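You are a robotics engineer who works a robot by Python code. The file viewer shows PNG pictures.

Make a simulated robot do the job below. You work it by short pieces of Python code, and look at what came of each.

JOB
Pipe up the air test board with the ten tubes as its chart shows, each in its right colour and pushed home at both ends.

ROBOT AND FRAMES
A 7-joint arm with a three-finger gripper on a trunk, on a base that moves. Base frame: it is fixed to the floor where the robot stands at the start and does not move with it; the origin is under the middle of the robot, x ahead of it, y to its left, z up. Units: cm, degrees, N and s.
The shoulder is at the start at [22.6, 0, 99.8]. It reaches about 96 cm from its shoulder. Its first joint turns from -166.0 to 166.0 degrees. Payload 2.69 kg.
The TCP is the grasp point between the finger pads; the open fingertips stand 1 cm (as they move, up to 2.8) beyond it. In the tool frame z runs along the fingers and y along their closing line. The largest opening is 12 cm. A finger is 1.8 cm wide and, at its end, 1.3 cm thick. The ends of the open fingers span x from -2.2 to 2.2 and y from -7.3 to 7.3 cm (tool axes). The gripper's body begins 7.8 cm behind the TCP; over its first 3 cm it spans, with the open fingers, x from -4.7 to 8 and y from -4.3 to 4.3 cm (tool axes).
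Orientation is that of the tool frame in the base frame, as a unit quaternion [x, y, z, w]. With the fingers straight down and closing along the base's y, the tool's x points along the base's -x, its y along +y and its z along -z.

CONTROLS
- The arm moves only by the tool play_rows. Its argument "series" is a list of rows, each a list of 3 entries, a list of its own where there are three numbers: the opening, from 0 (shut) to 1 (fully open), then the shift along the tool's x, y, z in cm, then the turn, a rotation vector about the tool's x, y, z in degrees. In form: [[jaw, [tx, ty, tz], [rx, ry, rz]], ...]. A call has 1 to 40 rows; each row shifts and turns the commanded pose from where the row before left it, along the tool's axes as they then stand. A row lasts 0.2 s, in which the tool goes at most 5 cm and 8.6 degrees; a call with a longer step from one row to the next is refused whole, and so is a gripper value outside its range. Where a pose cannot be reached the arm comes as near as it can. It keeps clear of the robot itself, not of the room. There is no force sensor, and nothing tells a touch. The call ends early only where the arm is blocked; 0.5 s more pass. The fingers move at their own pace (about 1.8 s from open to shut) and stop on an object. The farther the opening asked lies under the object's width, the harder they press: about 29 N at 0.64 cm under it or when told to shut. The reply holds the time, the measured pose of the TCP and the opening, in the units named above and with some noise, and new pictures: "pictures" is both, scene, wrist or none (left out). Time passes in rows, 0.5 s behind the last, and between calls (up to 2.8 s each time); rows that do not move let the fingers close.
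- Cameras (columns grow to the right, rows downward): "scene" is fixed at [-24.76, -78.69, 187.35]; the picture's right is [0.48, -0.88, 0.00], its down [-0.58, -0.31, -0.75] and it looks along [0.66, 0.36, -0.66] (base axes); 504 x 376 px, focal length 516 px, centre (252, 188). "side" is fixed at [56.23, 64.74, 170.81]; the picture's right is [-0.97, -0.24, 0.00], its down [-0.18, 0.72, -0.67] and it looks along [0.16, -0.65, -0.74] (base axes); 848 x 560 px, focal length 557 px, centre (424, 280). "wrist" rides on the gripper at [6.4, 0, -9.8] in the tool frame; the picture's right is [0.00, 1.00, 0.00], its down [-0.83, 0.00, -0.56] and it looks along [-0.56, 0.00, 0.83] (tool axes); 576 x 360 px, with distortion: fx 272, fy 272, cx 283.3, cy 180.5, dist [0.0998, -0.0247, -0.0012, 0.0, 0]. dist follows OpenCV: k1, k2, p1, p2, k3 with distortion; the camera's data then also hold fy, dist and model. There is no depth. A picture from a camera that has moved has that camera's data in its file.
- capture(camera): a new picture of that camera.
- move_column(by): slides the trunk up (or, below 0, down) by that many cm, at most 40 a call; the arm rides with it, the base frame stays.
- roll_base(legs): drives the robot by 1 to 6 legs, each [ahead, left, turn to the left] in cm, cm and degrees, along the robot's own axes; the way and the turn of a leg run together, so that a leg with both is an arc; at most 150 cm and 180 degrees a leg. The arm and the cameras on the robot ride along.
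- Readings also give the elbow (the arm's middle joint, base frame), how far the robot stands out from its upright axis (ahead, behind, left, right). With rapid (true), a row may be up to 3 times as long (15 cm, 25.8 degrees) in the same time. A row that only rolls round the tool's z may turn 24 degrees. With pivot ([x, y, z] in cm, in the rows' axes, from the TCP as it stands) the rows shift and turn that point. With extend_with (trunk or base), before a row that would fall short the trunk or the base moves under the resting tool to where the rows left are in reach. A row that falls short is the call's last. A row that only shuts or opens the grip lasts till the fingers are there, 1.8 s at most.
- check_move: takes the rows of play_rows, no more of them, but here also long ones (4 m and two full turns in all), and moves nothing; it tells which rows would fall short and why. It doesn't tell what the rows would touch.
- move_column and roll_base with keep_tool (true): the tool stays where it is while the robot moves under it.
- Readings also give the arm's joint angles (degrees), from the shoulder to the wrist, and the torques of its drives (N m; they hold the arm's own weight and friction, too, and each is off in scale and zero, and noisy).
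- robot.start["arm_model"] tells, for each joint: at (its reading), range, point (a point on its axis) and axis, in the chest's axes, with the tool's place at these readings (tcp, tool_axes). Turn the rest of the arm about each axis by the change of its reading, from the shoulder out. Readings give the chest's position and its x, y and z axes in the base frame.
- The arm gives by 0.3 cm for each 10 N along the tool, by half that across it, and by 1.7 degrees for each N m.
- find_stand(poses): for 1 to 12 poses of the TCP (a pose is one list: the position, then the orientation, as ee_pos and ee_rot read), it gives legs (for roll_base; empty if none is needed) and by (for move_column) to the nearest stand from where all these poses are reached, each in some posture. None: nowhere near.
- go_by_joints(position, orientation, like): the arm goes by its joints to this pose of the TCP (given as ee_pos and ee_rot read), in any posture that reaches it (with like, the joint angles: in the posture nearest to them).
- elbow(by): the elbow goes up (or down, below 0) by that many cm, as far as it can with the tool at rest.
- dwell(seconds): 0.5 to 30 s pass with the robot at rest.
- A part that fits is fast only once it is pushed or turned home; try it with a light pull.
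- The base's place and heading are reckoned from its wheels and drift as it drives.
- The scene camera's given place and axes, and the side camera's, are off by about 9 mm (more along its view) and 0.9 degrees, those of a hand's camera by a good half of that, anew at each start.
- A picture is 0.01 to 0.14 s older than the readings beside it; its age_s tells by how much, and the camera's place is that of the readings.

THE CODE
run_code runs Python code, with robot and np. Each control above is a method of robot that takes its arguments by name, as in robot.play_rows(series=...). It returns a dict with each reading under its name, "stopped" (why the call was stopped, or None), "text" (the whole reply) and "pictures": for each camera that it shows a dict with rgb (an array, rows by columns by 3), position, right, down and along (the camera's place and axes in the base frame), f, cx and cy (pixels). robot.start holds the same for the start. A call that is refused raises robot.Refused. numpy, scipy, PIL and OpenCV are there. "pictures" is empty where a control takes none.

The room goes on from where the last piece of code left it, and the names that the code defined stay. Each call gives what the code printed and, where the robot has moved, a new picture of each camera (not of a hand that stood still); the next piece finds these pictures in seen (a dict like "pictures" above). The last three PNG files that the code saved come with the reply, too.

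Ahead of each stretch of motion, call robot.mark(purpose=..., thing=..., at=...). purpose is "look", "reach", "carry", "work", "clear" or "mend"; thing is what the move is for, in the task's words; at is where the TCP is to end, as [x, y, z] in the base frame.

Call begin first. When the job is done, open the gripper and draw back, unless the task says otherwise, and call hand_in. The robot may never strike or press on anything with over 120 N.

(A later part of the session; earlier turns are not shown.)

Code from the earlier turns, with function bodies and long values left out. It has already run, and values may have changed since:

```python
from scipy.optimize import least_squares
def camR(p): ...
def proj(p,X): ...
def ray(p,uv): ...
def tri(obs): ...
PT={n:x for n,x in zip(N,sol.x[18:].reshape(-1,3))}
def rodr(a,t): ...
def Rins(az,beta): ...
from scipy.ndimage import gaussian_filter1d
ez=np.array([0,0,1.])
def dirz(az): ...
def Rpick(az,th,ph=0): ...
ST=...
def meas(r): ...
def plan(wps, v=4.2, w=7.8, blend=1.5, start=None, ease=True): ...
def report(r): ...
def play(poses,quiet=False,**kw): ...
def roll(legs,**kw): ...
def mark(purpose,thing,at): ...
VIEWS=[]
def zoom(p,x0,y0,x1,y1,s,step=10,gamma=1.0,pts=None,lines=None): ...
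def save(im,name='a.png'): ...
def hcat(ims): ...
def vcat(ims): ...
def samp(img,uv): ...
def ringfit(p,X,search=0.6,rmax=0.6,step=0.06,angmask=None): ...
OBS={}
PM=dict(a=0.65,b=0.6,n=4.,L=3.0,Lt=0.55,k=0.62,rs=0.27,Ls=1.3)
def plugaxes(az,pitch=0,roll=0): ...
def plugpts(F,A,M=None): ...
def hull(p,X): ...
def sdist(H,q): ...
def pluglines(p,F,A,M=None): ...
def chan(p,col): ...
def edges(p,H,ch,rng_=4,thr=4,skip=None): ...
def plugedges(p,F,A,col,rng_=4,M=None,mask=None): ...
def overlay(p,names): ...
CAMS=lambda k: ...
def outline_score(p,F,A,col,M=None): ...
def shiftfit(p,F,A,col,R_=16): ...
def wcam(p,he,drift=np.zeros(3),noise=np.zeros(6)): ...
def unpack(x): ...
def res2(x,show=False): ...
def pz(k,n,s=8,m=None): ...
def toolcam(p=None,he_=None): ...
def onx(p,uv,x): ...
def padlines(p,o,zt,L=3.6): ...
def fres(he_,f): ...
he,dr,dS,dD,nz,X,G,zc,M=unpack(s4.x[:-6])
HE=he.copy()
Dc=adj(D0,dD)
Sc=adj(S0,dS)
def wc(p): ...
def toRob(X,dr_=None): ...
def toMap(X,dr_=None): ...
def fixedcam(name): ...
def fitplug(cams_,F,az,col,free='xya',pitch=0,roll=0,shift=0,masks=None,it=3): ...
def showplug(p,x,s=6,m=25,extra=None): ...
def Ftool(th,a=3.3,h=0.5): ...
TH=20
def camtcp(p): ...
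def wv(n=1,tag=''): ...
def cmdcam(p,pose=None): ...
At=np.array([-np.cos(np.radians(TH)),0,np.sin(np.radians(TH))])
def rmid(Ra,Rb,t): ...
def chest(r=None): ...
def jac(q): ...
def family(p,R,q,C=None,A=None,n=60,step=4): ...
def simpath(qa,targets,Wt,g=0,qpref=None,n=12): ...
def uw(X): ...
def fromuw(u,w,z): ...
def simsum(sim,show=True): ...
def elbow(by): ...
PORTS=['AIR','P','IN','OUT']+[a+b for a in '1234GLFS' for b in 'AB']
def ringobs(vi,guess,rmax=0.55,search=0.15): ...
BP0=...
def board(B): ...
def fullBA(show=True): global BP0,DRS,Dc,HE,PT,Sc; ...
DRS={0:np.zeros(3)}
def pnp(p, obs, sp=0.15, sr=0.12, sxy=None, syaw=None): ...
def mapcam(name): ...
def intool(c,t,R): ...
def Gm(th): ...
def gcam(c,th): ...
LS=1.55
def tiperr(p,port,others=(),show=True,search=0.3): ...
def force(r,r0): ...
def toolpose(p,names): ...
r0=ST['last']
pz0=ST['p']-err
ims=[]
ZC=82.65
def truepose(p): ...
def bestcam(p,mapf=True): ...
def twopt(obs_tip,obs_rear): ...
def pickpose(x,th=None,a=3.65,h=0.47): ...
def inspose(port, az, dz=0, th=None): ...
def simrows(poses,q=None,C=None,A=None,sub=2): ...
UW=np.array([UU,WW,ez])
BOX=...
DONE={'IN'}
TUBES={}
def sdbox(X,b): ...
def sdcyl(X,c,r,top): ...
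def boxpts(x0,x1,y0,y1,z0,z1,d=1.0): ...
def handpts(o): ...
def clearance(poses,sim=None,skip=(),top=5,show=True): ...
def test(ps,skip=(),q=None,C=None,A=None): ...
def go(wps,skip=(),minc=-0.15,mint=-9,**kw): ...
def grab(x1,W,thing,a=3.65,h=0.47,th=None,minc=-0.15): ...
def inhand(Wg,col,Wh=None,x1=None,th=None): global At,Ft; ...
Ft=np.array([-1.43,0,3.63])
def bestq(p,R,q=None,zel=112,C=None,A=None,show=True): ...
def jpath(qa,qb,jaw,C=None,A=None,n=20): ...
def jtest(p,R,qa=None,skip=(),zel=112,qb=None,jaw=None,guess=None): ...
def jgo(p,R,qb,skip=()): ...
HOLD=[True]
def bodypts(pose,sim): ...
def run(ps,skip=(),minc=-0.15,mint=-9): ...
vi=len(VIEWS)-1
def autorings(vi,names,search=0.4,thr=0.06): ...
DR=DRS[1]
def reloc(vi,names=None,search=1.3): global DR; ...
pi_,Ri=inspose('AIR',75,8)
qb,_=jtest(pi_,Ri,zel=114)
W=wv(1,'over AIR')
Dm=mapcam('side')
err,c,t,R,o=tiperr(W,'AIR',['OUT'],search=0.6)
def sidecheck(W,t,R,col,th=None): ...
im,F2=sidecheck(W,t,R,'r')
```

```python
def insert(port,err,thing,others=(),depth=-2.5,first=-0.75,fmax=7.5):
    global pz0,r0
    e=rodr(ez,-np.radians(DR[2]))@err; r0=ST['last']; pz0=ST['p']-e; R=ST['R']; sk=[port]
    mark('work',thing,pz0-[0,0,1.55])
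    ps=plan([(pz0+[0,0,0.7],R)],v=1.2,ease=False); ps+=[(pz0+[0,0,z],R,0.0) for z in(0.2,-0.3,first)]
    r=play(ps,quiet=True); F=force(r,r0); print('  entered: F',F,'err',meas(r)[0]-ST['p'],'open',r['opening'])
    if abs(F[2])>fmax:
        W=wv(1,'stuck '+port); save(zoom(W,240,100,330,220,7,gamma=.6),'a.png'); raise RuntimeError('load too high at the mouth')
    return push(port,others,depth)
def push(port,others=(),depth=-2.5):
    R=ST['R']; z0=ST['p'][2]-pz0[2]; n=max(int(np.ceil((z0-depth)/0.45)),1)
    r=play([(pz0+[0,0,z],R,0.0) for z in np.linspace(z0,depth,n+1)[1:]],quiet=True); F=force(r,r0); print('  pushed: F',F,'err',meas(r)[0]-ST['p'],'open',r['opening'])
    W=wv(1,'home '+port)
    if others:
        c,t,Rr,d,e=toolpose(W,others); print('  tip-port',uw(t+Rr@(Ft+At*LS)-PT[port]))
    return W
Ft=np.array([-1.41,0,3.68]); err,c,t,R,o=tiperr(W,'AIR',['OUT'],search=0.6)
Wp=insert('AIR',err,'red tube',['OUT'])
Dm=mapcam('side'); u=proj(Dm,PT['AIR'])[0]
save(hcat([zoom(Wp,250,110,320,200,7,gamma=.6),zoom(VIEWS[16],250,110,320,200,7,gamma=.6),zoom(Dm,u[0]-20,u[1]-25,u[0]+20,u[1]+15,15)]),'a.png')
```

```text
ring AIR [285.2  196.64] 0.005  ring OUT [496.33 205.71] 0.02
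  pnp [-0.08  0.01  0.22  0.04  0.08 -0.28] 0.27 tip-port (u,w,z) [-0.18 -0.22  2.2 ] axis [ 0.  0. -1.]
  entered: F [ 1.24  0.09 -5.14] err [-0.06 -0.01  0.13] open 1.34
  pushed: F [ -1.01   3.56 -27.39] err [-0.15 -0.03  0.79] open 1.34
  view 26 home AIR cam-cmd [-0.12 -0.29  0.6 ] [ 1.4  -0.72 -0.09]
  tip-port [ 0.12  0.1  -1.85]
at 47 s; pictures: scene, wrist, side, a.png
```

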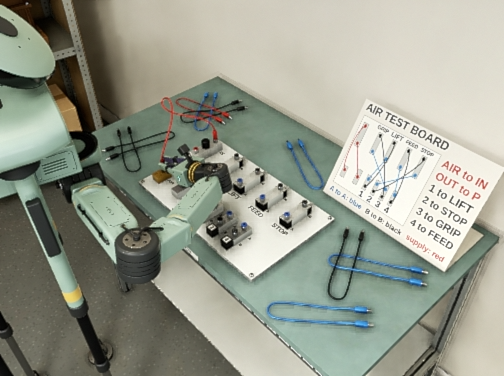

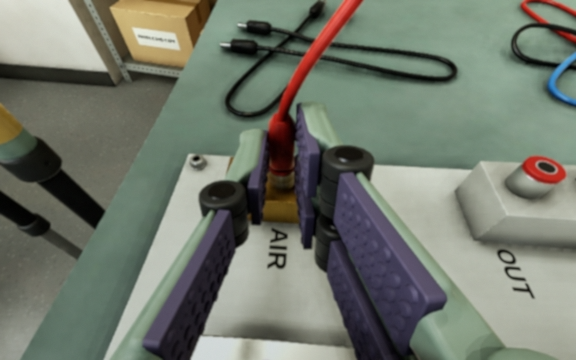

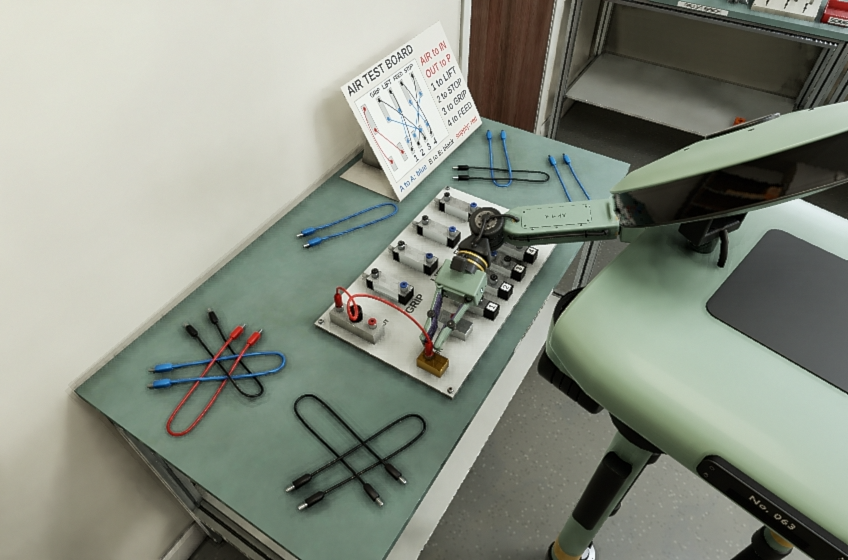

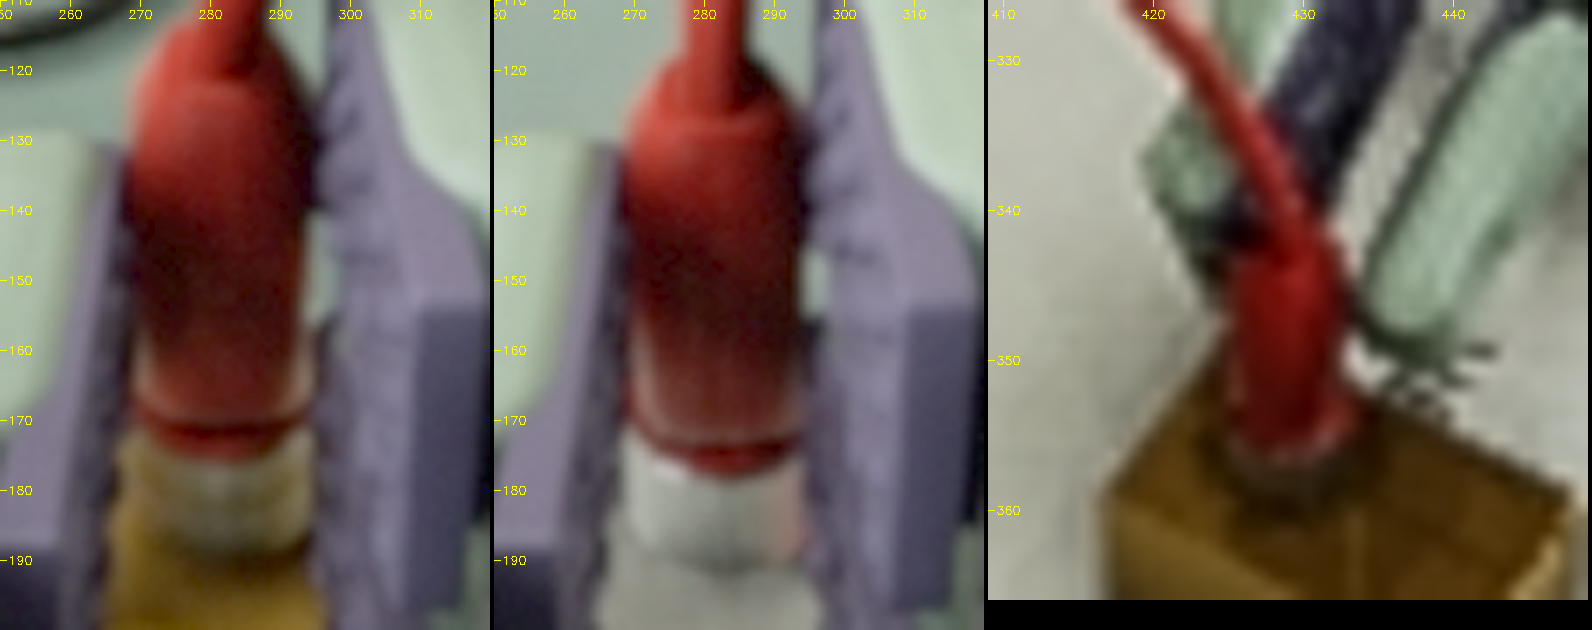

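```python
def release(port,thing,relax=None,jaw=0.19,back=2.5,then=None,minc=-0.3):
    R=ST['R']; b=-R[:,2].copy(); b[2]=0; b/=np.linalg.norm(b)
    if relax is None:
        relax=min(ST['p'][2]+(truepose(VIEWS[-1])[0][2]-ST['p'][2])*0.95-pz0[2],-1.6)
    p=pz0+[0,0,relax]; print('  relax to',round(relax,2))
    ps=[(p,R,0.0),(p,R,jaw)]; then=then or [(p+b*(back+1)+[0,0,5],R)]
    ps+=plan([(p+b*back+[0,0,1.2],R)]+then,start=ps[-1],v=3.6,blend=1.0)
    mark('clear',thing,ps[-1][0]); HOLD[0]=False; DONE.add(port)
    return run(ps,skip=[port],minc=minc)
x=np.array([107.3,7.4,ZC,-106.8,0,0]); pp,Rp=pickpose(x); print(pp)
r=release('AIR','red tube',relax=-1.78,then=[(np.array([69,-3,99.]),rmid(ST['R'],Rp,0.1))])
Dm=mapcam('side'); Sm=mapcam('scene'); W=wv(1,'after AIR')
save(hcat([zoom(Dm,300,250,480,400,5,step=20),zoom(Sm,130,70,260,200,6,step=20)]),'a.png')
```

```text
[107.29   8.39  85.52]
  relax to -1.78
  sim: min elbow z 103.8, end elbow [ 27.74 -18.36 110.78], end q [ 90. 107. -83. 120. -11.  77. -85.], margins [ 73.  17.  50.  15. 147.  38.  80.], reach err 0.00
  clear(8 rows): AIRblk 0.6 tip@1; P 2.1 box@1; 1B 2.1 box@0; 1A 2.2 box@0; Pblk 2.3 box@1
t 49.2 pos [68.95 -3.02 99.11] err [-0.05 -0.02  0.11] rot err [ 0.16 -0.16  0.09] open 2.33 stopped None
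  q [90.2, 108.1, -83.1, 119.9, -9.8, 77.1, -86.4] elbow [27.76, -18.28, 111.27] chest z 99.72
  view 27 after AIR cam-cmd [-0.09 -0.27  0.06] [ 0.12 -0.29 -0.09]
at 49 s; pictures: scene, wrist, side, a.png
```

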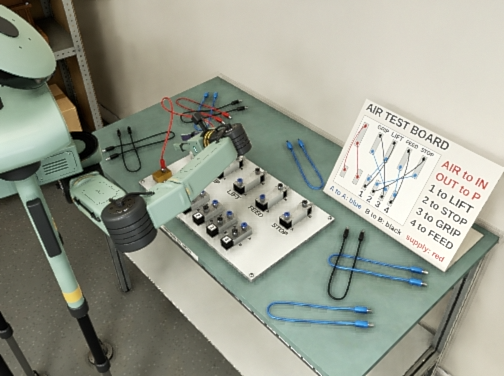

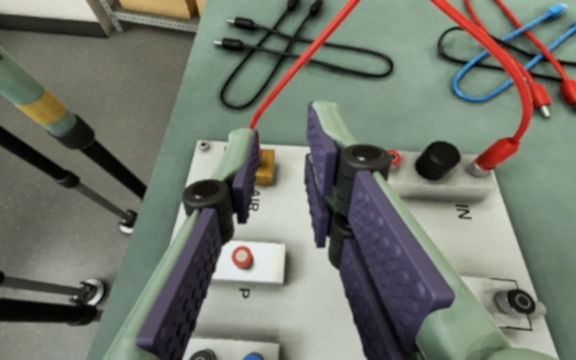

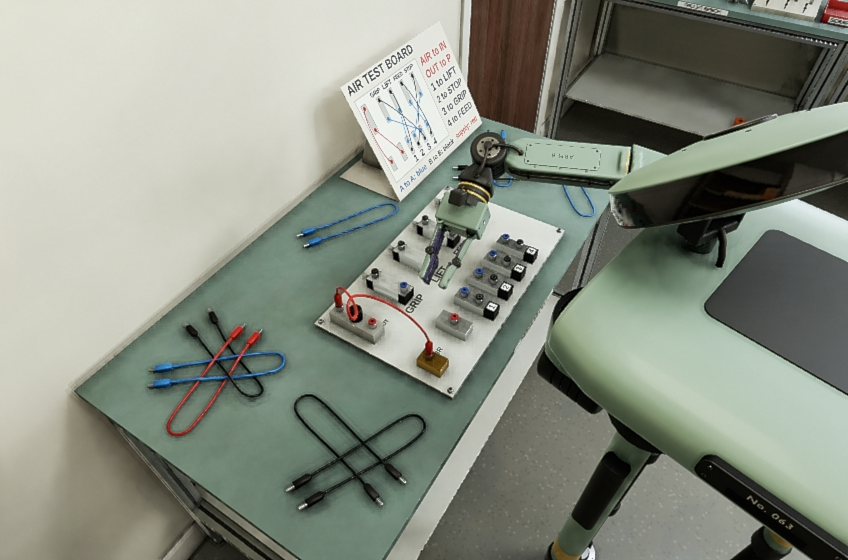

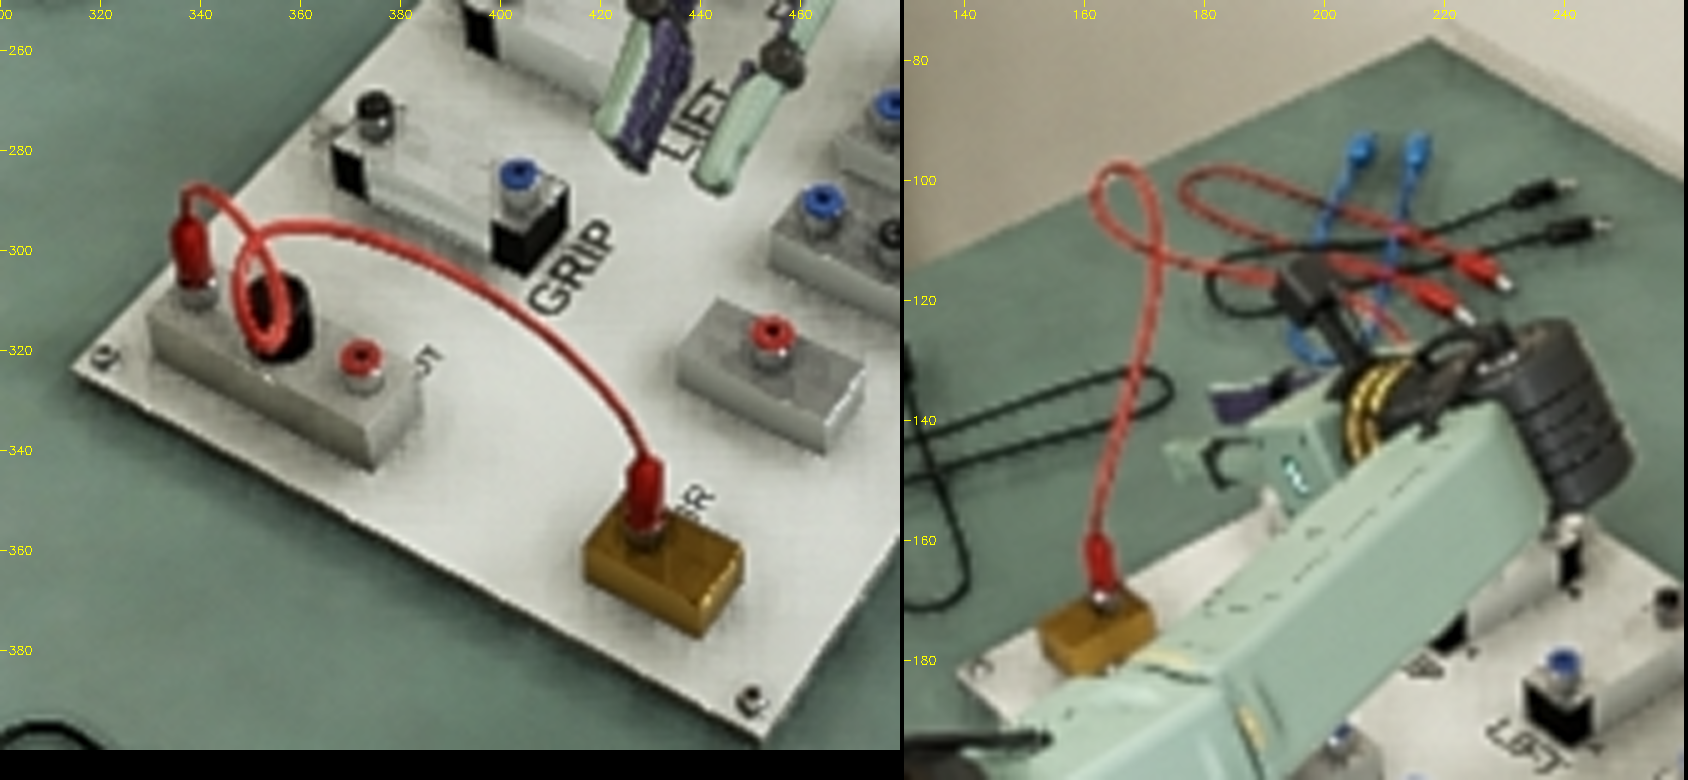

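```python
def resamp(L,n):
    L=np.array(L,float); d=np.r_[0,np.cumsum(np.linalg.norm(np.diff(L,axis=0),axis=1))]; t=np.linspace(0,d[-1],n)
    return np.array([np.interp(t,d,L[:,k]) for k in range(L.shape[1])]).T
from scipy.interpolate import CubicSpline
def smooth(L,n):
    L=np.array(L,float); d=np.r_[0,np.cumsum(np.linalg.norm(np.diff(L,axis=0),axis=1))]; return resamp(CubicSpline(d,L)(np.linspace(0,d[-1],300)),n)
def trace(ca,La,cb,Lb,n=60):
    A=smooth(La,n); B=smooth(Lb,n); ra=np.array([ray(ca,q) for q in A]); rb=np.array([ray(cb,q) for q in B]); bl=cb['position']-ca['position']
    cr=np.cross(ra[:,None],rb[None]); Cst=np.abs(cr@bl)/np.linalg.norm(cr,axis=2)
    Dp=np.full((n,n),1e9); Dp[0,0]=0; bp={}
    for i in range(n):
        for j in range(n):
            for di,dj,w in((1,1,0),(1,0,.15),(0,1,.15)):
                if i>=di and j>=dj and Dp[i-di,j-dj]+Cst[i,j]+w<Dp[i,j]: Dp[i,j]=Dp[i-di,j-dj]+Cst[i,j]+w; bp[i,j]=(i-di,j-dj)
    k=(n-1,n-1); pa=[k]
    while k in bp: k=bp[k]; pa.append(k)
    X=np.array([tri([(ca,A[i]),(cb,B[j])])[0] for i,j in pa[::-1]]); X=resamp(gaussian_filter1d(X,1.2,axis=0,mode='nearest'),45)
    print('len',np.linalg.norm(np.diff(X,axis=0),axis=1).sum().round(1),'mean gap',np.mean([Cst[k] for k in pa]).round(2),(X@UW.T)[::4].round(0).tolist()); return X@UW.T
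def cp(L,x0,y0,s,ox=0): return [(x0+(a-ox)/s,y0+b/s) for a,b in L]
TUBES['r1']=trace(Dc,cp([(645,455),(600,370),(520,300),(420,250),(320,227),(255,237),(238,285),(262,345),(282,310),(260,245),(225,200),(197,188),(187,215)],300,250,5),
 Sc,cp([(1100,535),(1125,420),(1150,310),(1158,230),(1143,180),(1120,166),(1096,195),(1115,238),(1180,265),(1270,276),(1350,296),(1400,335),(1412,350)],130,70,6,904))
x=np.array([107.3,7.4,ZC,-106.8,0,0]); pp,Rp=pickpose(x)
ps=plan([(np.array([92,-8,99.]),rmid(ST['R'],Rp,0.55),0.22),(pp+[0,-3,9],rmid(ST['R'],Rp,0.92)),(pp+[0,0,3],Rp)]); test(ps); test(plan([(pp,Rp)],start=ps[-1]),q=simrows(ps)[-1][0]);
```

```text
len 42.6 mean gap 0.14 [[64.0, 29.0, 90.0], [65.0, 29.0, 94.0], [67.0, 30.0, 97.0], [70.0, 31.0, 100.0], [72.0, 34.0, 102.0], [73.0, 37.0, 104.0], [72.0, 38.0, 102.0], [73.0, 36.0, 99.0], [76.0, 33.0, 98.0], [79.0, 32.0, 97.0], [82.0, 30.0, 95.0], [84.0, 29.0, 92.0]]
  sim: min elbow z 110.1, end elbow [ 76.28   2.32 110.13], end q [ -10.  108. -107.   53.  -80.  103.  -46.], margins [77.  6. 40. 29. 84. 11. 88.], reach err 0.00
  clear(14 rows): ~r1 2.8 elbow@13; table 3.1 tip@13; IN 6.6 tip@6; knob 8.7 tip@2; GA 8.8 tip@2
  sim: min elbow z 109.0, end elbow [ 76.49   1.89 108.99], end q [ -10.  107. -108.   55.  -80.  100.  -45.], margins [154.  17.  39.  53.  84.  15. 127.], reach err 0.00
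  clear(1 rows): table 0.1 tip@0; ~r1 2.1 elbow@0; AIR 10.3 upper@0; board 11.7 tip@0; wall 13.0 wrist@0
at 49 s; pictures: none, as the robot has not moved
```

```python
mark('reach','red tube',pp)
r=robot.move_column(by=3.5); ST['last']=r; ST['p']=ST['p']+[0,0,3.5]; report(r)
r=go([(np.array([92,-8,100.]),rmid(ST['R'],Rp,0.55),0.22),(pp+[0,-3,9],rmid(ST['R'],Rp,0.92)),(pp+[0,0,3],Rp)])
Wh=wv(1,'hover r2f'); c=bestcam(Wh)
x1,e,E=fitplug([c],x[:3],x[3],'r',shift=14); print(x1,e)
x2,e,E=fitplug([c,cmdcam(VIEWS[22],(toMap(truepose(VIEWS[22])[0],DRS[1]),rodr(ez,np.radians(DRS[1][2]))@truepose(VIEWS[22])[1])),mapcam('side') and dict(Dc,rgb=Dm['rgb'])][:3:2],x1[:3],x1[3],'r',free='xyzap',shift=2); print(x2,e)
save(showplug(c,x1,7,40),'a.png')
```

```text
t 50.2 pos [ 68.9   -3.02 102.56] err [-0.1  -0.02  0.06] rot err [ 0.1  -0.08  0.12] open 2.33 stopped None
  q [90.0, 107.9, -83.3, 119.9, -10.1, 76.9, -86.4] elbow [28.01, -18.33, 114.94] chest z 103.35
  sim: min elbow z 112.3, end elbow [ 76.57   1.72 112.28], end q [  -9.  106. -108.   55.  -81.  100.  -44.], margins [77.  7. 39. 29. 83. 15. 88.], reach err 0.00
  clear(14 rows): table 3.1 tip@13; ~r1 4.8 elbow@13; IN 7.3 tip@6; reg 10.1 tip@7; knob 10.2 tip@4
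t 53.5 pos [107.28   8.44  88.61] err [-0.01  0.05  0.09] rot err [-0.15 -0.16 -0.15] open 2.65 stopped None
  q [-9.3, 106.2, -108.3, 55.3, -80.3, 99.3, -44.1] elbow [76.43, 1.85, 112.87] chest z 103.51
  view 28 hover r2f cam-cmd [ 0.11 -0.13  0.1 ] [-0.1  -0.23 -0.11]
[108.3    7.02  82.65 -96.6    0.     0.  ] 0.6695528733591932
[108.3    7.08  82.57 -97.72  11.25   0.  ] 0.38388251704264603
at 53 s; pictures: scene, wrist, side, a.png
```

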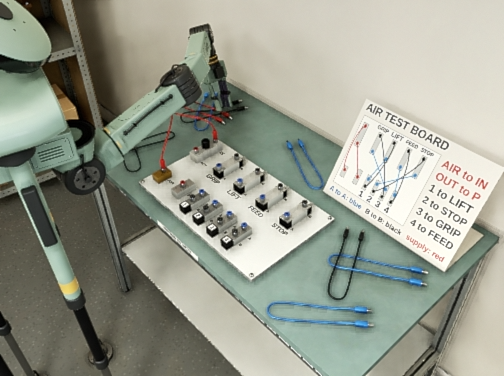

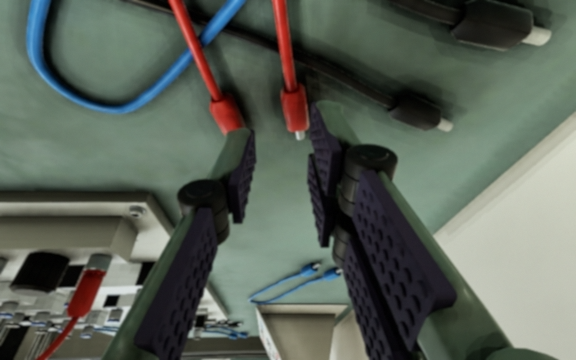

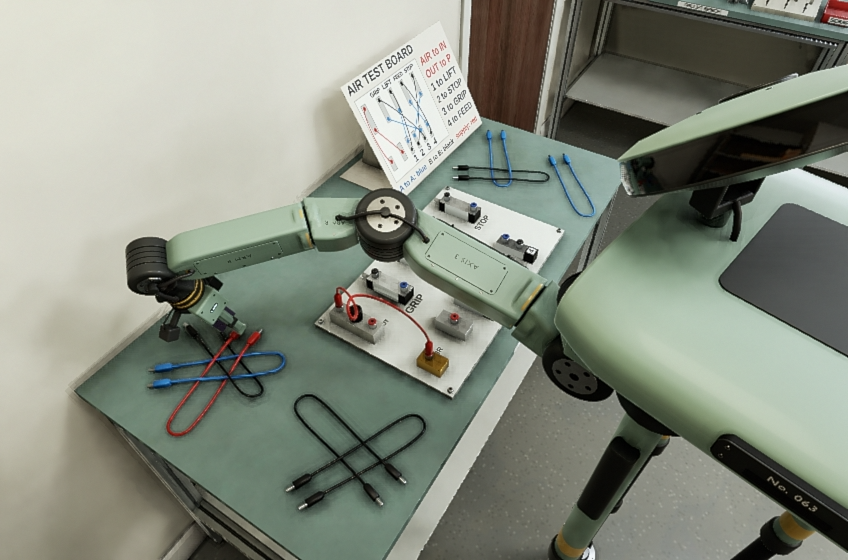

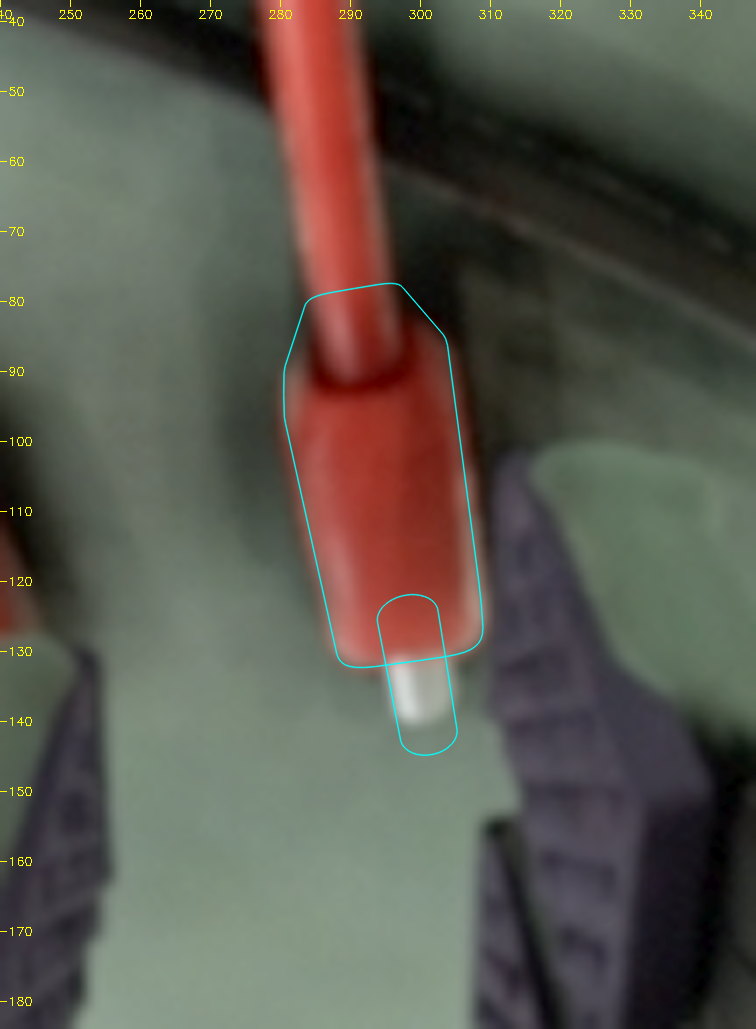

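```python
def vcam(i):
    p=VIEWS[i]; return wcam(p,HE,DRS[p['epoch']])
items=[]
for i,F,az,pt in ((3,[108.3,7.05,82.6],-97.7,10),(22,[108.3,7.05,82.6],-97.7,10),(28,[108.3,7.05,82.6],-97.7,10),(3,[104.3,7.4,82.6],-97,8),(21,[104.3,7.4,82.6],-97,8),(19,[105.8,-0.2,82.6],-56,0),(21,[105.8,-0.2,82.6],-56,0),(5,[101.6,-3.3,82.6],-54.3,0),(3,[101.6,-3.3,82.6],-54.3,0)):
    xx,e,E=fitplug([vcam(i)],F,az,'r',free='xyap',pitch=pt,shift=14,it=4); items.append((i,xx,E[0])); print(i,xx,round(e,2))
save(vcat([hcat([showplug(vcam(i),xx,5,8) for i,xx,E in items[:4]]),hcat([showplug(vcam(i),xx,5,8) for i,xx,E in items[4:]])]),'a.png')
```

```text
3 [ 108.33    7.4    82.6  -105.56    2.86    0.  ] 0.82
22 [108.19   7.19  82.6  -98.43   7.78   0.  ] 0.67
28 [108.37   7.02  82.6  -97.77  11.56   0.  ] 0.37
3 [ 104.43    7.93   82.6  -103.18    0.56    0.  ] 0.7
Traceback (most recent call last):
  File "code51", line 6, in <module>
    xx,e,E=fitplug([vcam(i)],F,az,'r',free='xyap',pitch=pt,shift=14,it=4); items.append((i,xx,E[0])); print(i,xx,round(e,2))
           ~~~~~~~^^^^^^^^^^^^^^^^^^^^^^^^^^^^^^^^^^^^^^^^^^^^^^^^^^^^^^^
  File "code19", line 28, in fitplug
    s=least_squares(rs,x[idx],loss='soft_l1',f_scale=0.5,x_scale=np.array([.1,.1,.1,2,2,2])[idx]); x[idx]=s.x
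  File "code19", line 27, in rs
    return np.concatenate(r)
           ~~~~~~~~~~~~~~^^^
ValueError: need at least one array to concatenate
at 53 s; pictures: none, as the robot has not moved
```

```python
sets={'r2f':([3,22,28],[108.3,7.05,82.6,-97.7,10,0]),'r1a':([19,21],[105.8,-0.2,82.6,-56,0,0]),'r1b':([3,5,6],[101.6,-3.3,82.6,-54.3,0,0])}
data=[]
for n,(vs,x_) in sets.items():
    for i in vs:
        xx,e,E=fitplug([vcam(i)],x_[:3],x_[3],'r',free='xyap',pitch=x_[4],shift=14,it=4); data.append((n,i,E[0]))
keys=['b','n','L','Lt','k','rs','Ls']; sn=list(sets)
def rsM(v):
    M=dict(PM); M.update(dict(zip(keys,v[:7]))); Xs=v[7:7+15].reshape(3,5); off=v[22:].reshape(-1,3); r=[off.ravel()/0.12,Xs[1:,4]/0.3,[(M['n']-4)/2]]
    for (n,i,ee),o in zip(data,off):
        x_=Xs[sn.index(n)]; PP=plugpts(x_[:3]+o,plugaxes(x_[3],x_[4]),M)
        for k,(e,Xp) in enumerate(zip(ee,PP)):
            if len(e) and not(k==1 and (n,i) in(('r2f',3),('r2f',22),('r1a',19))): r.append(sdist(hull(vcam_[i],Xp),e)/0.7)
    return np.concatenate(r)
vcam_={i:vcam(i) for n,i,e in data}
s=least_squares(rsM,np.r_[[PM[k] for k in keys],np.array([sets[n][1][:5] for n in sn]).ravel(),np.zeros(3*len(data))],loss='soft_l1',x_scale='jac',max_nfev=25)
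print(dict(zip(keys,s.x[:7].round(2))),s.x[7:22].reshape(3,5),s.x[22:].reshape(-1,3))
M=dict(PM); M.update(dict(zip(keys,s.x[:7]))); ims=[]
for (n,i,ee),o in zip(data,s.x[22:].reshape(-1,3)):
    x_=s.x[7:22].reshape(3,5)[sn.index(n)]; L=pluglines(vcam_[i],x_[:3]+o,plugaxes(x_[3],x_[4]),M); uv=np.vstack([l[0] for l in L]); lo=uv.min(0)-6; hi=uv.max(0)+6
    ims.append(zoom(vcam_[i],lo[0],lo[1],hi[0],hi[1],6,step=0,lines=L,gamma=.7))
save(vcat([hcat(ims[:3]),hcat(ims[3:])]),'a.png')
```

```text
code13:34: RuntimeWarning: divide by zero encountered in power
  y=M['a']*np.sign(c)*np.abs(c)**(2/M['n']); z=M['b']*np.sign(s)*np.abs(s)**(2/M['n']); o=np.ones_like(t)
code13:34: RuntimeWarning: invalid value encountered in multiply
  y=M['a']*np.sign(c)*np.abs(c)**(2/M['n']); z=M['b']*np.sign(s)*np.abs(s)**(2/M['n']); o=np.ones_like(t)
Traceback (most recent call last):
  File "code52", line 16, in <module>
    s=least_squares(rsM,np.r_[[PM[k] for k in keys],np.array([sets[n][1][:5] for n in sn]).ravel(),np.zeros(3*len(data))],loss='soft_l1',x_scale='jac',max_nfev=25)
  File "code52", line 13, in rsM
    if len(e) and not(k==1 and (n,i) in(('r2f',3),('r2f',22),('r1a',19))): r.append(sdist(hull(vcam_[i],Xp),e)/0.7)
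                                                                                          ~~~~^^^^^^^^^^^^^
  File "code13", line 39, in hull
    uv=proj(p,X); h=ConvexHull(uv); return uv[h.vertices]
                    ~~~~~~~~~~^^^^
ValueError: Points cannot contain NaN
at 53 s; pictures: none, as the robot has not moved
```

```python
v0=np.r_[[PM[k] for k in keys],np.array([sets[n][1][:5] for n in sn]).ravel(),np.zeros(3*len(data))]
lb=np.full(len(v0),-np.inf); ub=-lb; lb[:7]=[.4,2,2.5,.2,.3,.15,1.1]; ub[:7]=[.8,10,3.5,1,.9,.4,1.9]
s=least_squares(rsM,v0,loss='soft_l1',x_scale=np.r_[.05,1,.1,.1,.1,.05,.1,[.1,.1,.1,2,2]*3,[.1]*(3*len(data))],max_nfev=40,bounds=(lb,ub))
print(dict(zip(keys,s.x[:7].round(2))),s.x[7:22].reshape(3,5),s.x[22:].reshape(-1,3))
M=dict(PM); M.update(dict(zip(keys,s.x[:7]))); ims=[]
for (n,i,ee),o in zip(data,s.x[22:].reshape(-1,3)):
    x_=s.x[7:22].reshape(3,5)[sn.index(n)]; L=pluglines(vcam_[i],x_[:3]+o,plugaxes(x_[3],x_[4]),M); uv=np.vstack([l[0] for l in L]); lo=uv.min(0)-6; hi=uv.max(0)+6
    ims.append(zoom(vcam_[i],lo[0],lo[1],hi[0],hi[1],6,step=0,lines=L,gamma=.7))
save(vcat([hcat(ims[:3]),hcat(ims[3:])]),'a.png')
```

```text
{'b': np.float64(0.61), 'n': np.float64(3.78), 'L': np.float64(2.93), 'Lt': np.float64(0.54), 'k': np.float64(0.61), 'rs': np.float64(0.31), 'Ls': np.float64(1.44)} [[108.33   7.22  82.61 -97.44  10.06]
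 [105.83  -0.28  82.49 -55.84   0.28]
 [101.96  -3.52  82.35 -54.22  -0.02]] [[ 0.06  0.08 -0.09]
 [-0.21  0.02  0.03]
 [ 0.06 -0.13  0.05]
 [-0.03 -0.01  0.01]
 [ 0.03  0.01 -0.01]
 [-0.17  0.32  0.06]
 [ 0.12 -0.25 -0.07]
 [ 0.01 -0.    0.01]]
at 53 s; pictures: a.png
```

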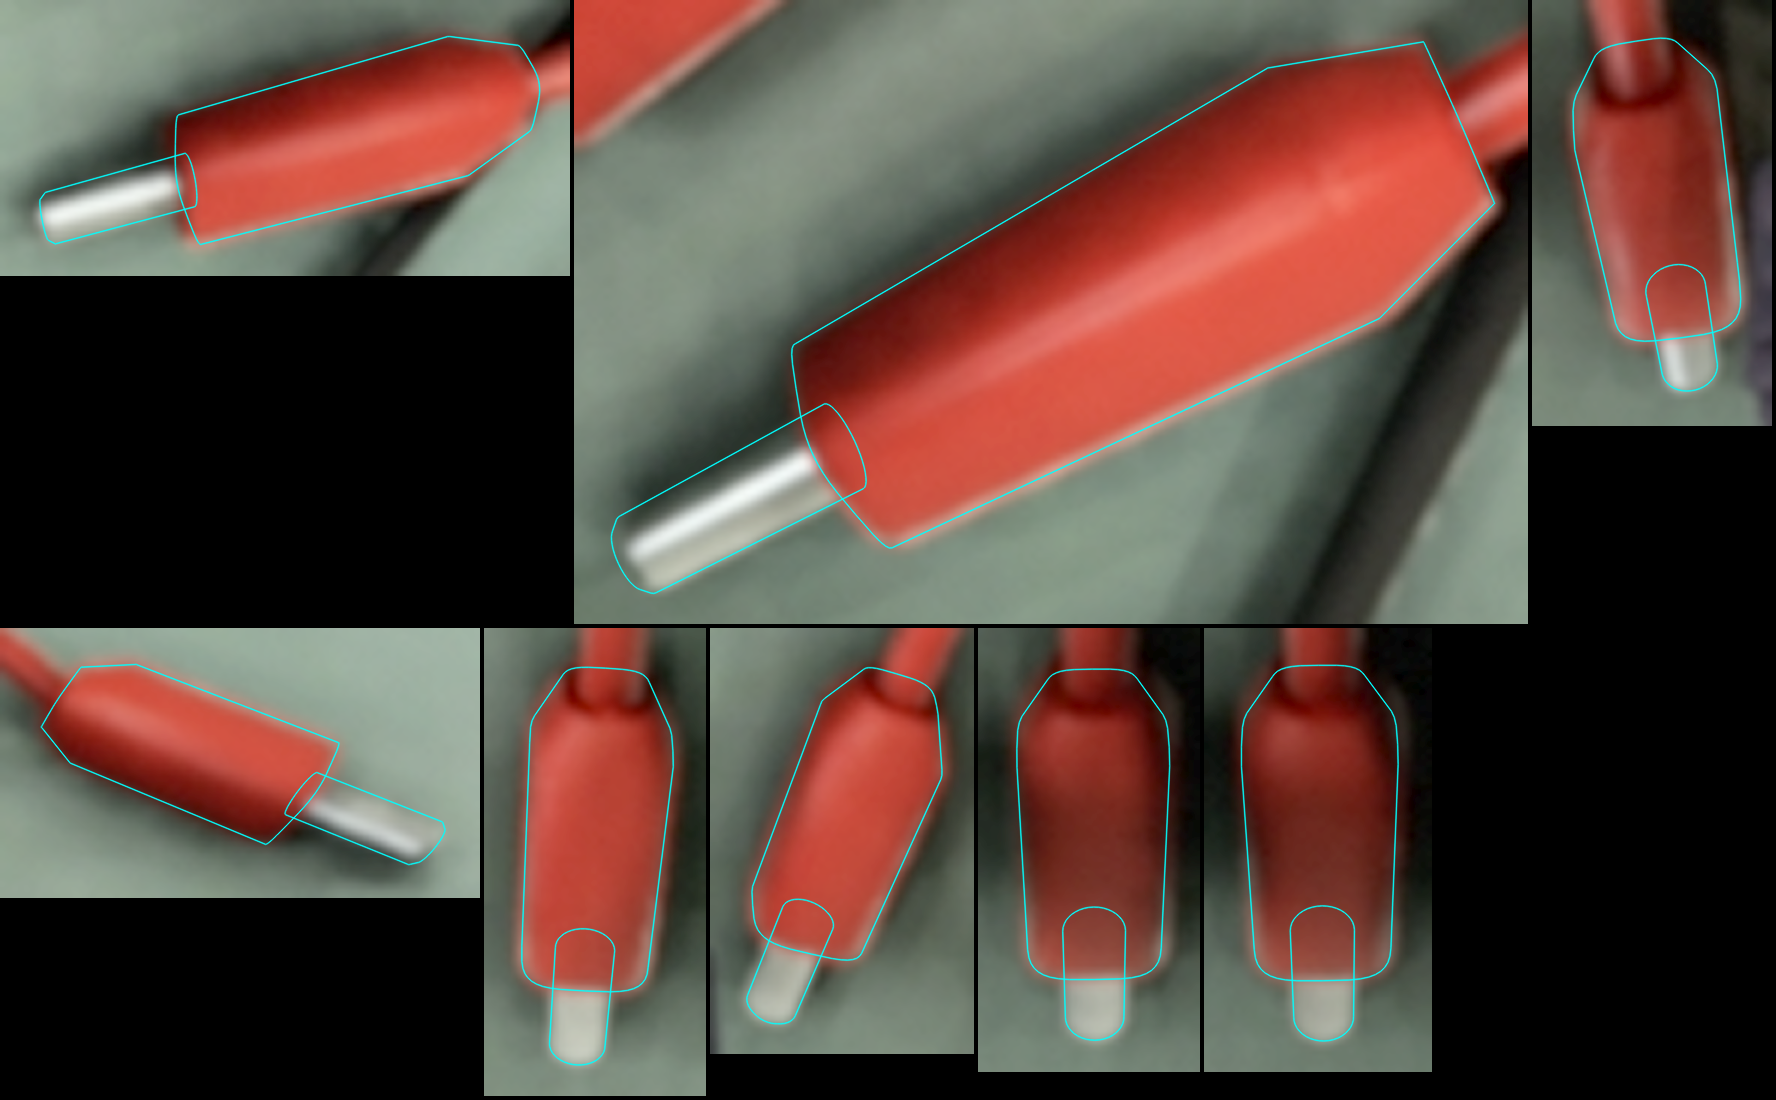

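```python
PM.update(a=0.64,b=0.6,n=3.8,L=2.92,Lt=0.54,k=0.61,rs=0.3,Ls=1.42); ZC=82.55; BOX['table']=(51.6,116.5,-55,68,78,81.95)
def pickpose(x,th=None,a=3.65,h=0.47):
    th=TH if th is None else th
    R=rodr(ez,-np.radians(DR[2]))@Rpick(x[3],th-x[4]); return toRob(x[:3])-R@Ftool(th,a,h),R
def inhand(Wg,col,th=None,free='xyap',h=0.45):
    global Ft,At
    th=TH if th is None else th
    cw=gcam(toolcam(Wg,HE),th); Fg=Gm(th)@Ftool(th,3.65,h)
    xa,e,E=fitplug([cw],Fg,0,col,free='xya',shift=5); print('  in hand (flat)',Gm(th).T@xa[:3],round(xa[3],1),round(e,2))
    xb,e,E=fitplug([cw],xa[:3],xa[3],col,free='xyap'); print('  in hand (pitch free)',Gm(th).T@xb[:3],xb[3:5],round(e,2))
    xc=xb if 'p' in free else xa
    Ft=Gm(th).T@xc[:3]; At=Gm(th).T@plugaxes(xc[3]*0.5,xc[4])[:,0]; HOLD[0]=True
    return showplug(cw,xc,7,15)
ims=[inhand(VIEWS[i],'r') for i in (7,10,22,25)]; HOLD[0]=False
x1,e,E=fitplug([c],[108.3,7.05,82.55],-97.6,'r',free='xyap',pitch=10); print(x1,e); x1[4]=10.3
r=grab(x1,Wh,'red tube',h=0.52); Wg=wv(1,'shut r2f')
save(hcat(ims+[inhand(Wg,'r',h=0.5)]))
```

```text
in hand (flat) [-1.46  0.01  3.6 ] 0.1 0.53
  in hand (pitch free) [-1.46  0.01  3.6 ] [ 0.03 -1.65] 0.5
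  in hand (flat) [-1.46 -0.    3.6 ] 0.4 0.59
  in hand (pitch free) [-1.47 -0.    3.61] [ 0.47 -0.96] 0.56
  in hand (flat) [-1.32  0.01  3.55] 0.2 0.44
  in hand (pitch free) [-1.31  0.    3.55] [ 0.13 -1.09] 0.44
  in hand (flat) [-1.31  0.    3.55] 0.5 0.55
  in hand (pitch free) [-1.32  0.    3.55] [ 0.51 -1.27] 0.49
[108.3    7.06  82.55 -97.44   9.21   0.  ] 0.45379508479413033
  sim: min elbow z 111.2, end elbow [ 75.13  -2.53 111.2 ], end q [  -2.  104. -104.   61.  -79.   90.  -53.], margins [156.  18.  39.  54.  84.  17. 119.], reach err 0.00
  clear(7 rows): table 0.6 tip@4; ~r1 5.4 elbow@0; board 12.0 tip@5; wall 12.6 body@6; AIR 13.4 upper@4
t 55.5 pos [107.75   7.56  85.81] err [ 0.   -0.07  0.14] rot err [ 0.07 -0.    0.11] open 1.3 stopped None
  q [-1.7, 103.7, -103.9, 61.5, -78.9, 90.6, -53.3] elbow [75.2, -2.62, 111.04] chest z 103.51
  view 29 shut r2f cam-cmd [-0.11 -0.18  0.22] [ 0.04 -0.13  0.07]
  in hand (flat) [-1.31 -0.01  3.49] -0.2 0.72
  in hand (pitch free) [-1.32 -0.01  3.5 ] [-0.13 -2.17] 0.69
at 56 s; pictures: scene, wrist, side
```

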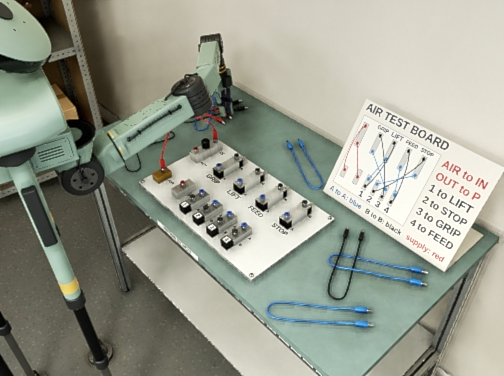

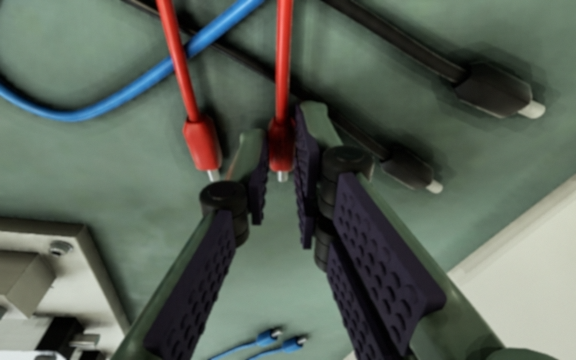

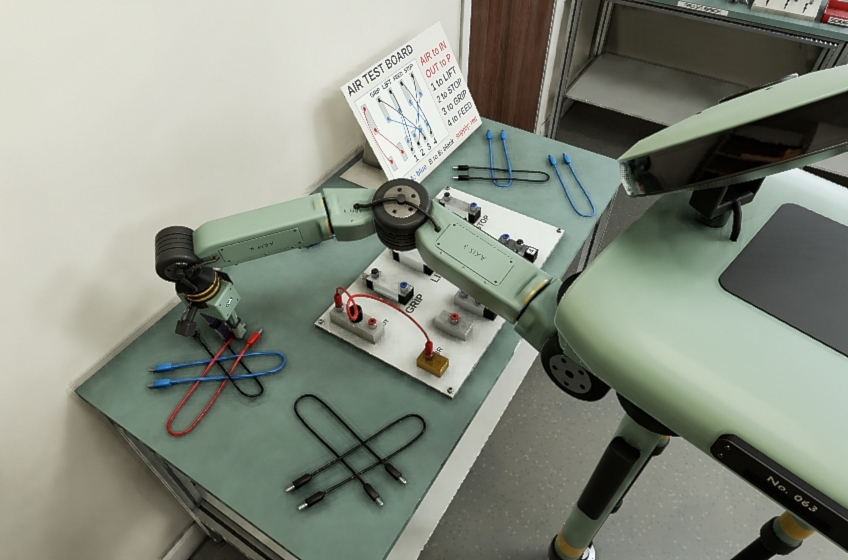

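```python
At=Gm(TH).T@plugaxes(0,-1)[:,0]; Ft=np.array([-1.36,0,3.57])
UU=dirz(BP0['th']); WW=dirz(BP0['th']+90); UW=np.array([UU,WW,ez])
def rob(u,w,z): return toRob(fromuw(u,w,z))
def inspose(port,az,dz=0):
    th=np.degrees(np.arctan2(At[2],-At[0])); R=Rins(az-DR[2],th); return toRob(PT[port])+[0,0,dz]-R@(Ft+At*LS),R
pi_,Ri=inspose('OUT',66,2.2); R0=ST['R']
ps=plan([(ST['p']+[0,0,5],R0),(rob(98,28,97),rmid(R0,Ri,0.25)),(rob(88,21,100),rmid(R0,Ri,0.45))]); sim,_,_=test(ps)
ps2=plan([(rob(78,21,98),rmid(R0,Ri,0.9)),(pi_,Ri),(pi_-[0,0,3.7],Ri)],start=ps[-1]); test(ps2,['OUT'],sim[-1][0])
mark('carry','red tube',pi_-[0,0,3.7])
r=run(ps); W=wv(1,'mid r2f')
Dm=mapcam('side'); Sm=mapcam('scene')
save(hcat([zoom(Dm,160,240,440,460,4,step=20),zoom(Sm,130,70,260,200,5,step=20)]),'a.png')
```

```text
sim: min elbow z 110.9, end elbow [ 50.58 -22.29 110.93], end q [ 51. 100. -74.  91. -57.  90. -61.], margins [113.  16.  44.  56.  86.  21. 110.], reach err 0.00
  clear(10 rows): table 1.8 plug@0; ~r1 7.4 elbow@0; IN 8.0 tip@7; GB 8.9 plug@9; c1 9.3 plug@9
  sim: min elbow z 87.7, end elbow [ 35.29 -19.3   87.73], end q [ 78.  63. -83. 118. -49.  71. -62.], margins [ 86.  26.  64.  29. 109.  26. 110.], reach err 0.00
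  clear(9 rows): reg -0.3 plug@8; knob 0.7 tip@8; GA 1.2 box@8; v4 1.6 forearm@8; v3 1.9 forearm@8
  sim: min elbow z 110.9, end elbow [ 50.58 -22.29 110.93], end q [ 51. 100. -74.  91. -57.  90. -61.], margins [113.  16.  44.  56.  86.  21. 110.], reach err 0.00
  clear(10 rows): table 1.8 plug@0; ~r1 7.4 elbow@0; IN 8.0 tip@7; GB 8.9 plug@9; c1 9.3 plug@9
t 57.9 pos [ 88.97  -9.48 100.01] err [-0.1  -0.18  0.01] rot err [-0.07  0.03 -0.07] open 1.3 stopped None
  q [51.5, 103.2, -76.7, 90.9, -53.8, 88.2, -62.8] elbow [50.04, -22.08, 112.48] chest z 103.37
  view 30 mid r2f cam-cmd [ 0.02 -0.26 -0.01] [-0.09 -0.08  0.04]
at 58 s; pictures: scene, wrist, side, a.png
```

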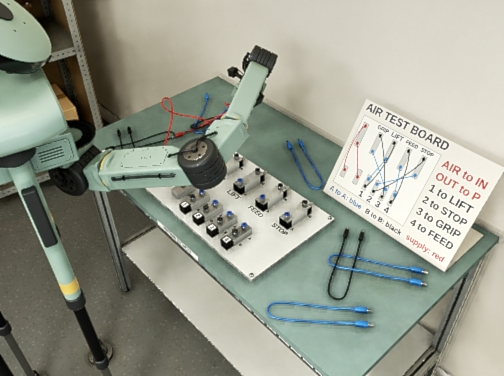

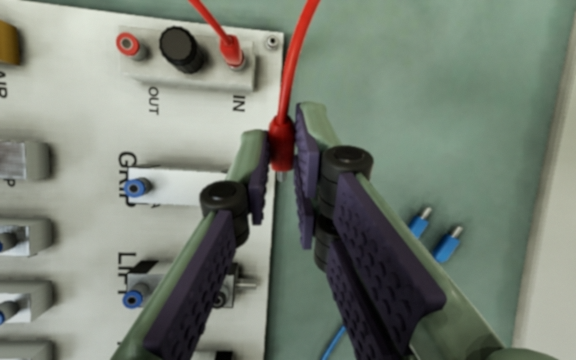

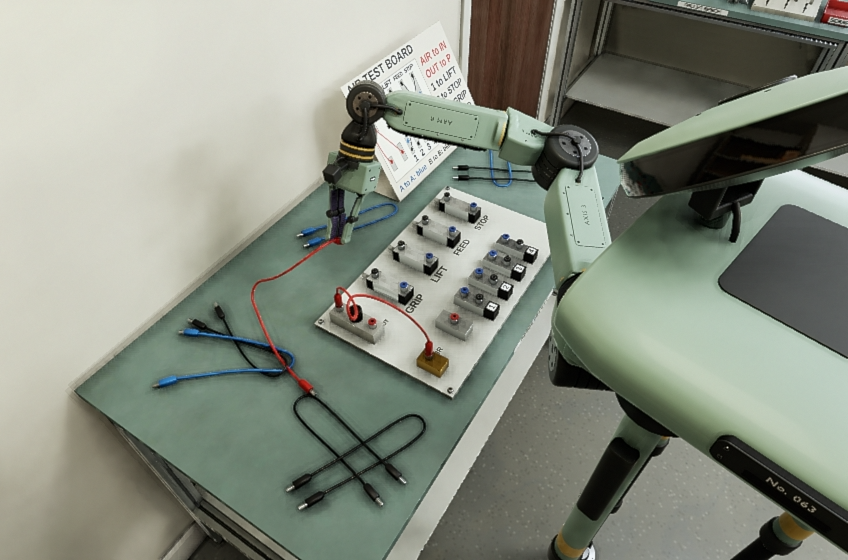

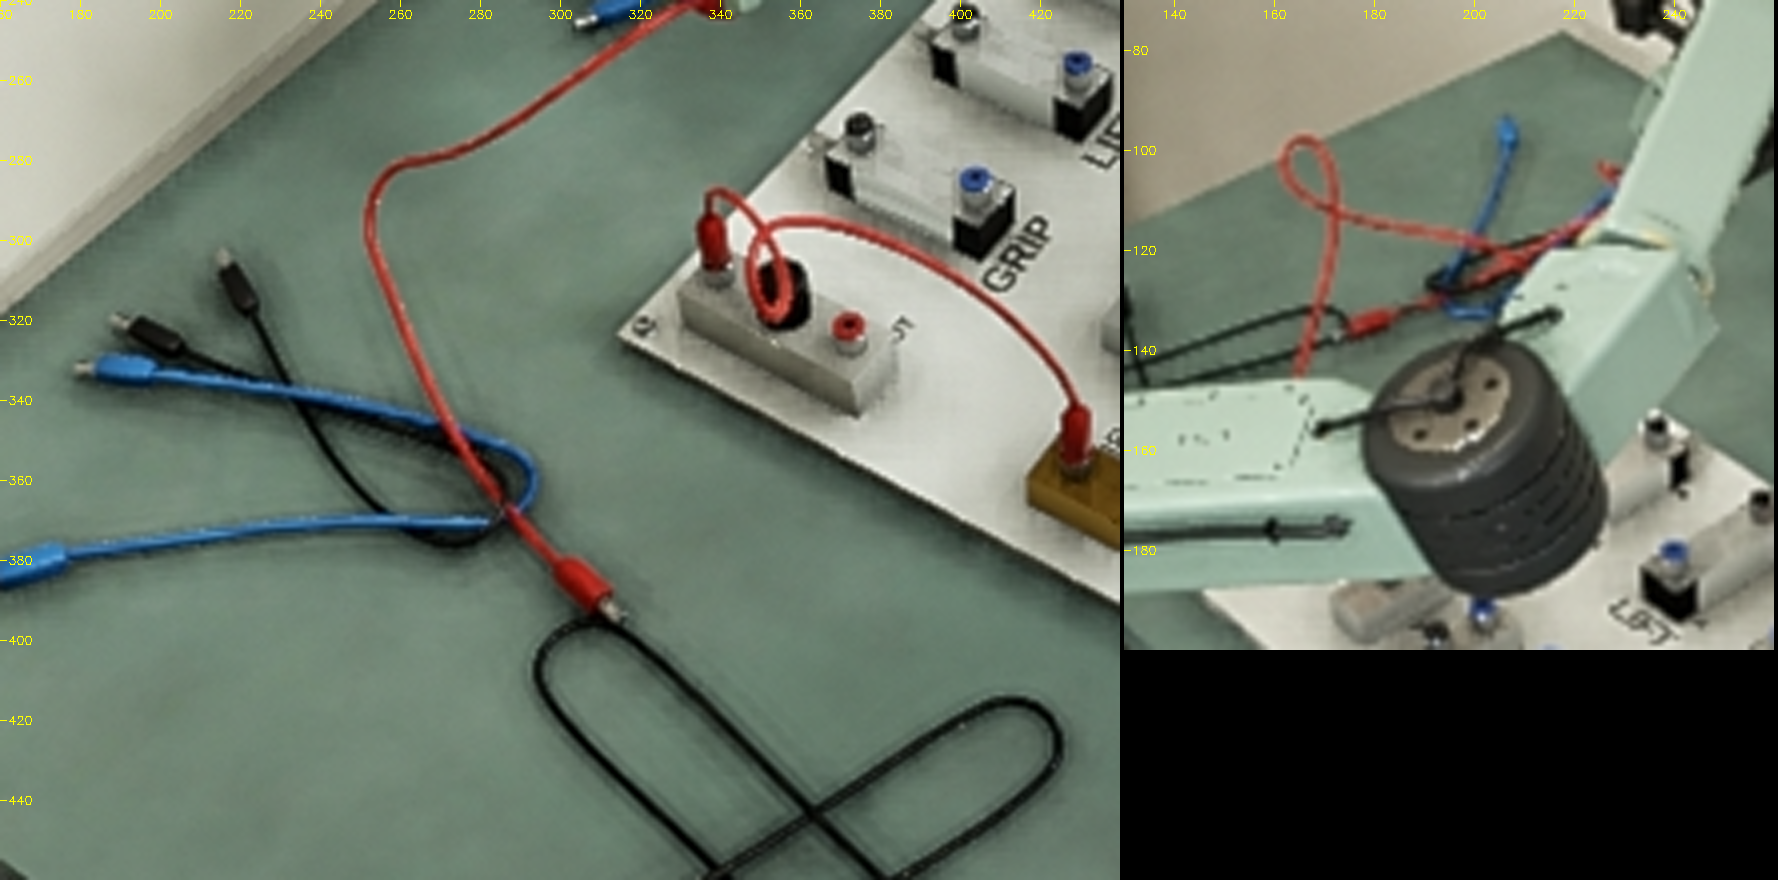

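```python
vi=len(VIEWS)-1; OBS[vi]=autorings(vi,[n for n in PORTS if n not in DONE]); OBS[27]=autorings(27,['P','GB']); fullBA(False); DR=DRS[ST['epoch']]
pi_,Ri=inspose('OUT',66,2.2); ph=pi_+[0,0,3.5]-dirz(66)*2
qb,b=jtest(ph,Ri,zel=114)
test(plan([(pi_,Ri),(pi_-[0,0,3.7],Ri)],start=(ph,Ri,0)),['OUT'],qb);
```

```text
rings ['OUT', 'GA', 'LA']
  rings ['P', 'GB']
cost 27.93295312731819 he [0.05 0.17 0.38 0.03 0.21 0.42] drs [[ 0.   -0.    0.  ]
 [ 0.53  0.11  0.2 ]
 [ 0.84  0.84  0.83]] {'th': -18.657, 'uVA': 65.377, 'uVB': 61.964, 'wV': 12.191, 'pV': 6.248, 'uCA': 76.433, 'uCB': 83.687, 'wC': 17.698, 'pC': 9.849, 'uIN': 84.281, 'uOUT': 76.224, 'wR': 28.968, 'uAIR': 63.481, 'wAIR': 28.978, 'uP': 63.674, 'wP': 19.228, 'zV': 86.977, 'zC': 87.398, 'zR': 87.597, 'zA': 86.999}
  bestq [ 79. 105. -97. 117.  -5.  59. -93.] [ 33.83 -21.38 112.04]
  joint path uwz [[86.0, 20.0, 99.0], [84.0, 21.0, 98.0], [81.0, 21.0, 98.0], [79.0, 22.0, 97.0], [78.0, 23.0, 97.0], [76.0, 23.0, 97.0], [75.0, 23.0, 97.0]]
  sim: min elbow z 112.0, end elbow [ 33.83 -21.38 112.04], end q [ 79. 105. -97. 117.  -5.  59. -93.], margins [ 85.  19.  50.  30. 113.  28.  79.], reach err 0.00
  clear(20 rows): ~r1 3.5 tip@11; knob 4.3 plug@12; IN 5.0 plug@8; OUT 5.6 plug@16; reg 6.4 plug@13
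  sim: min elbow z 108.3, end elbow [ 35.54 -22.54 108.32], end q [  75.   99. -105.  118.  -10.   53.  -98.], margins [ 86.  20.  42.  29. 154.  57.  74.], reach err 0.00
  clear(4 rows): reg -0.3 plug@3; knob 0.7 tip@3; GA 1.2 box@3; c1 2.3 box@3; board 3.0 plug@3
at 58 s; pictures: none, as the robot has not moved
```

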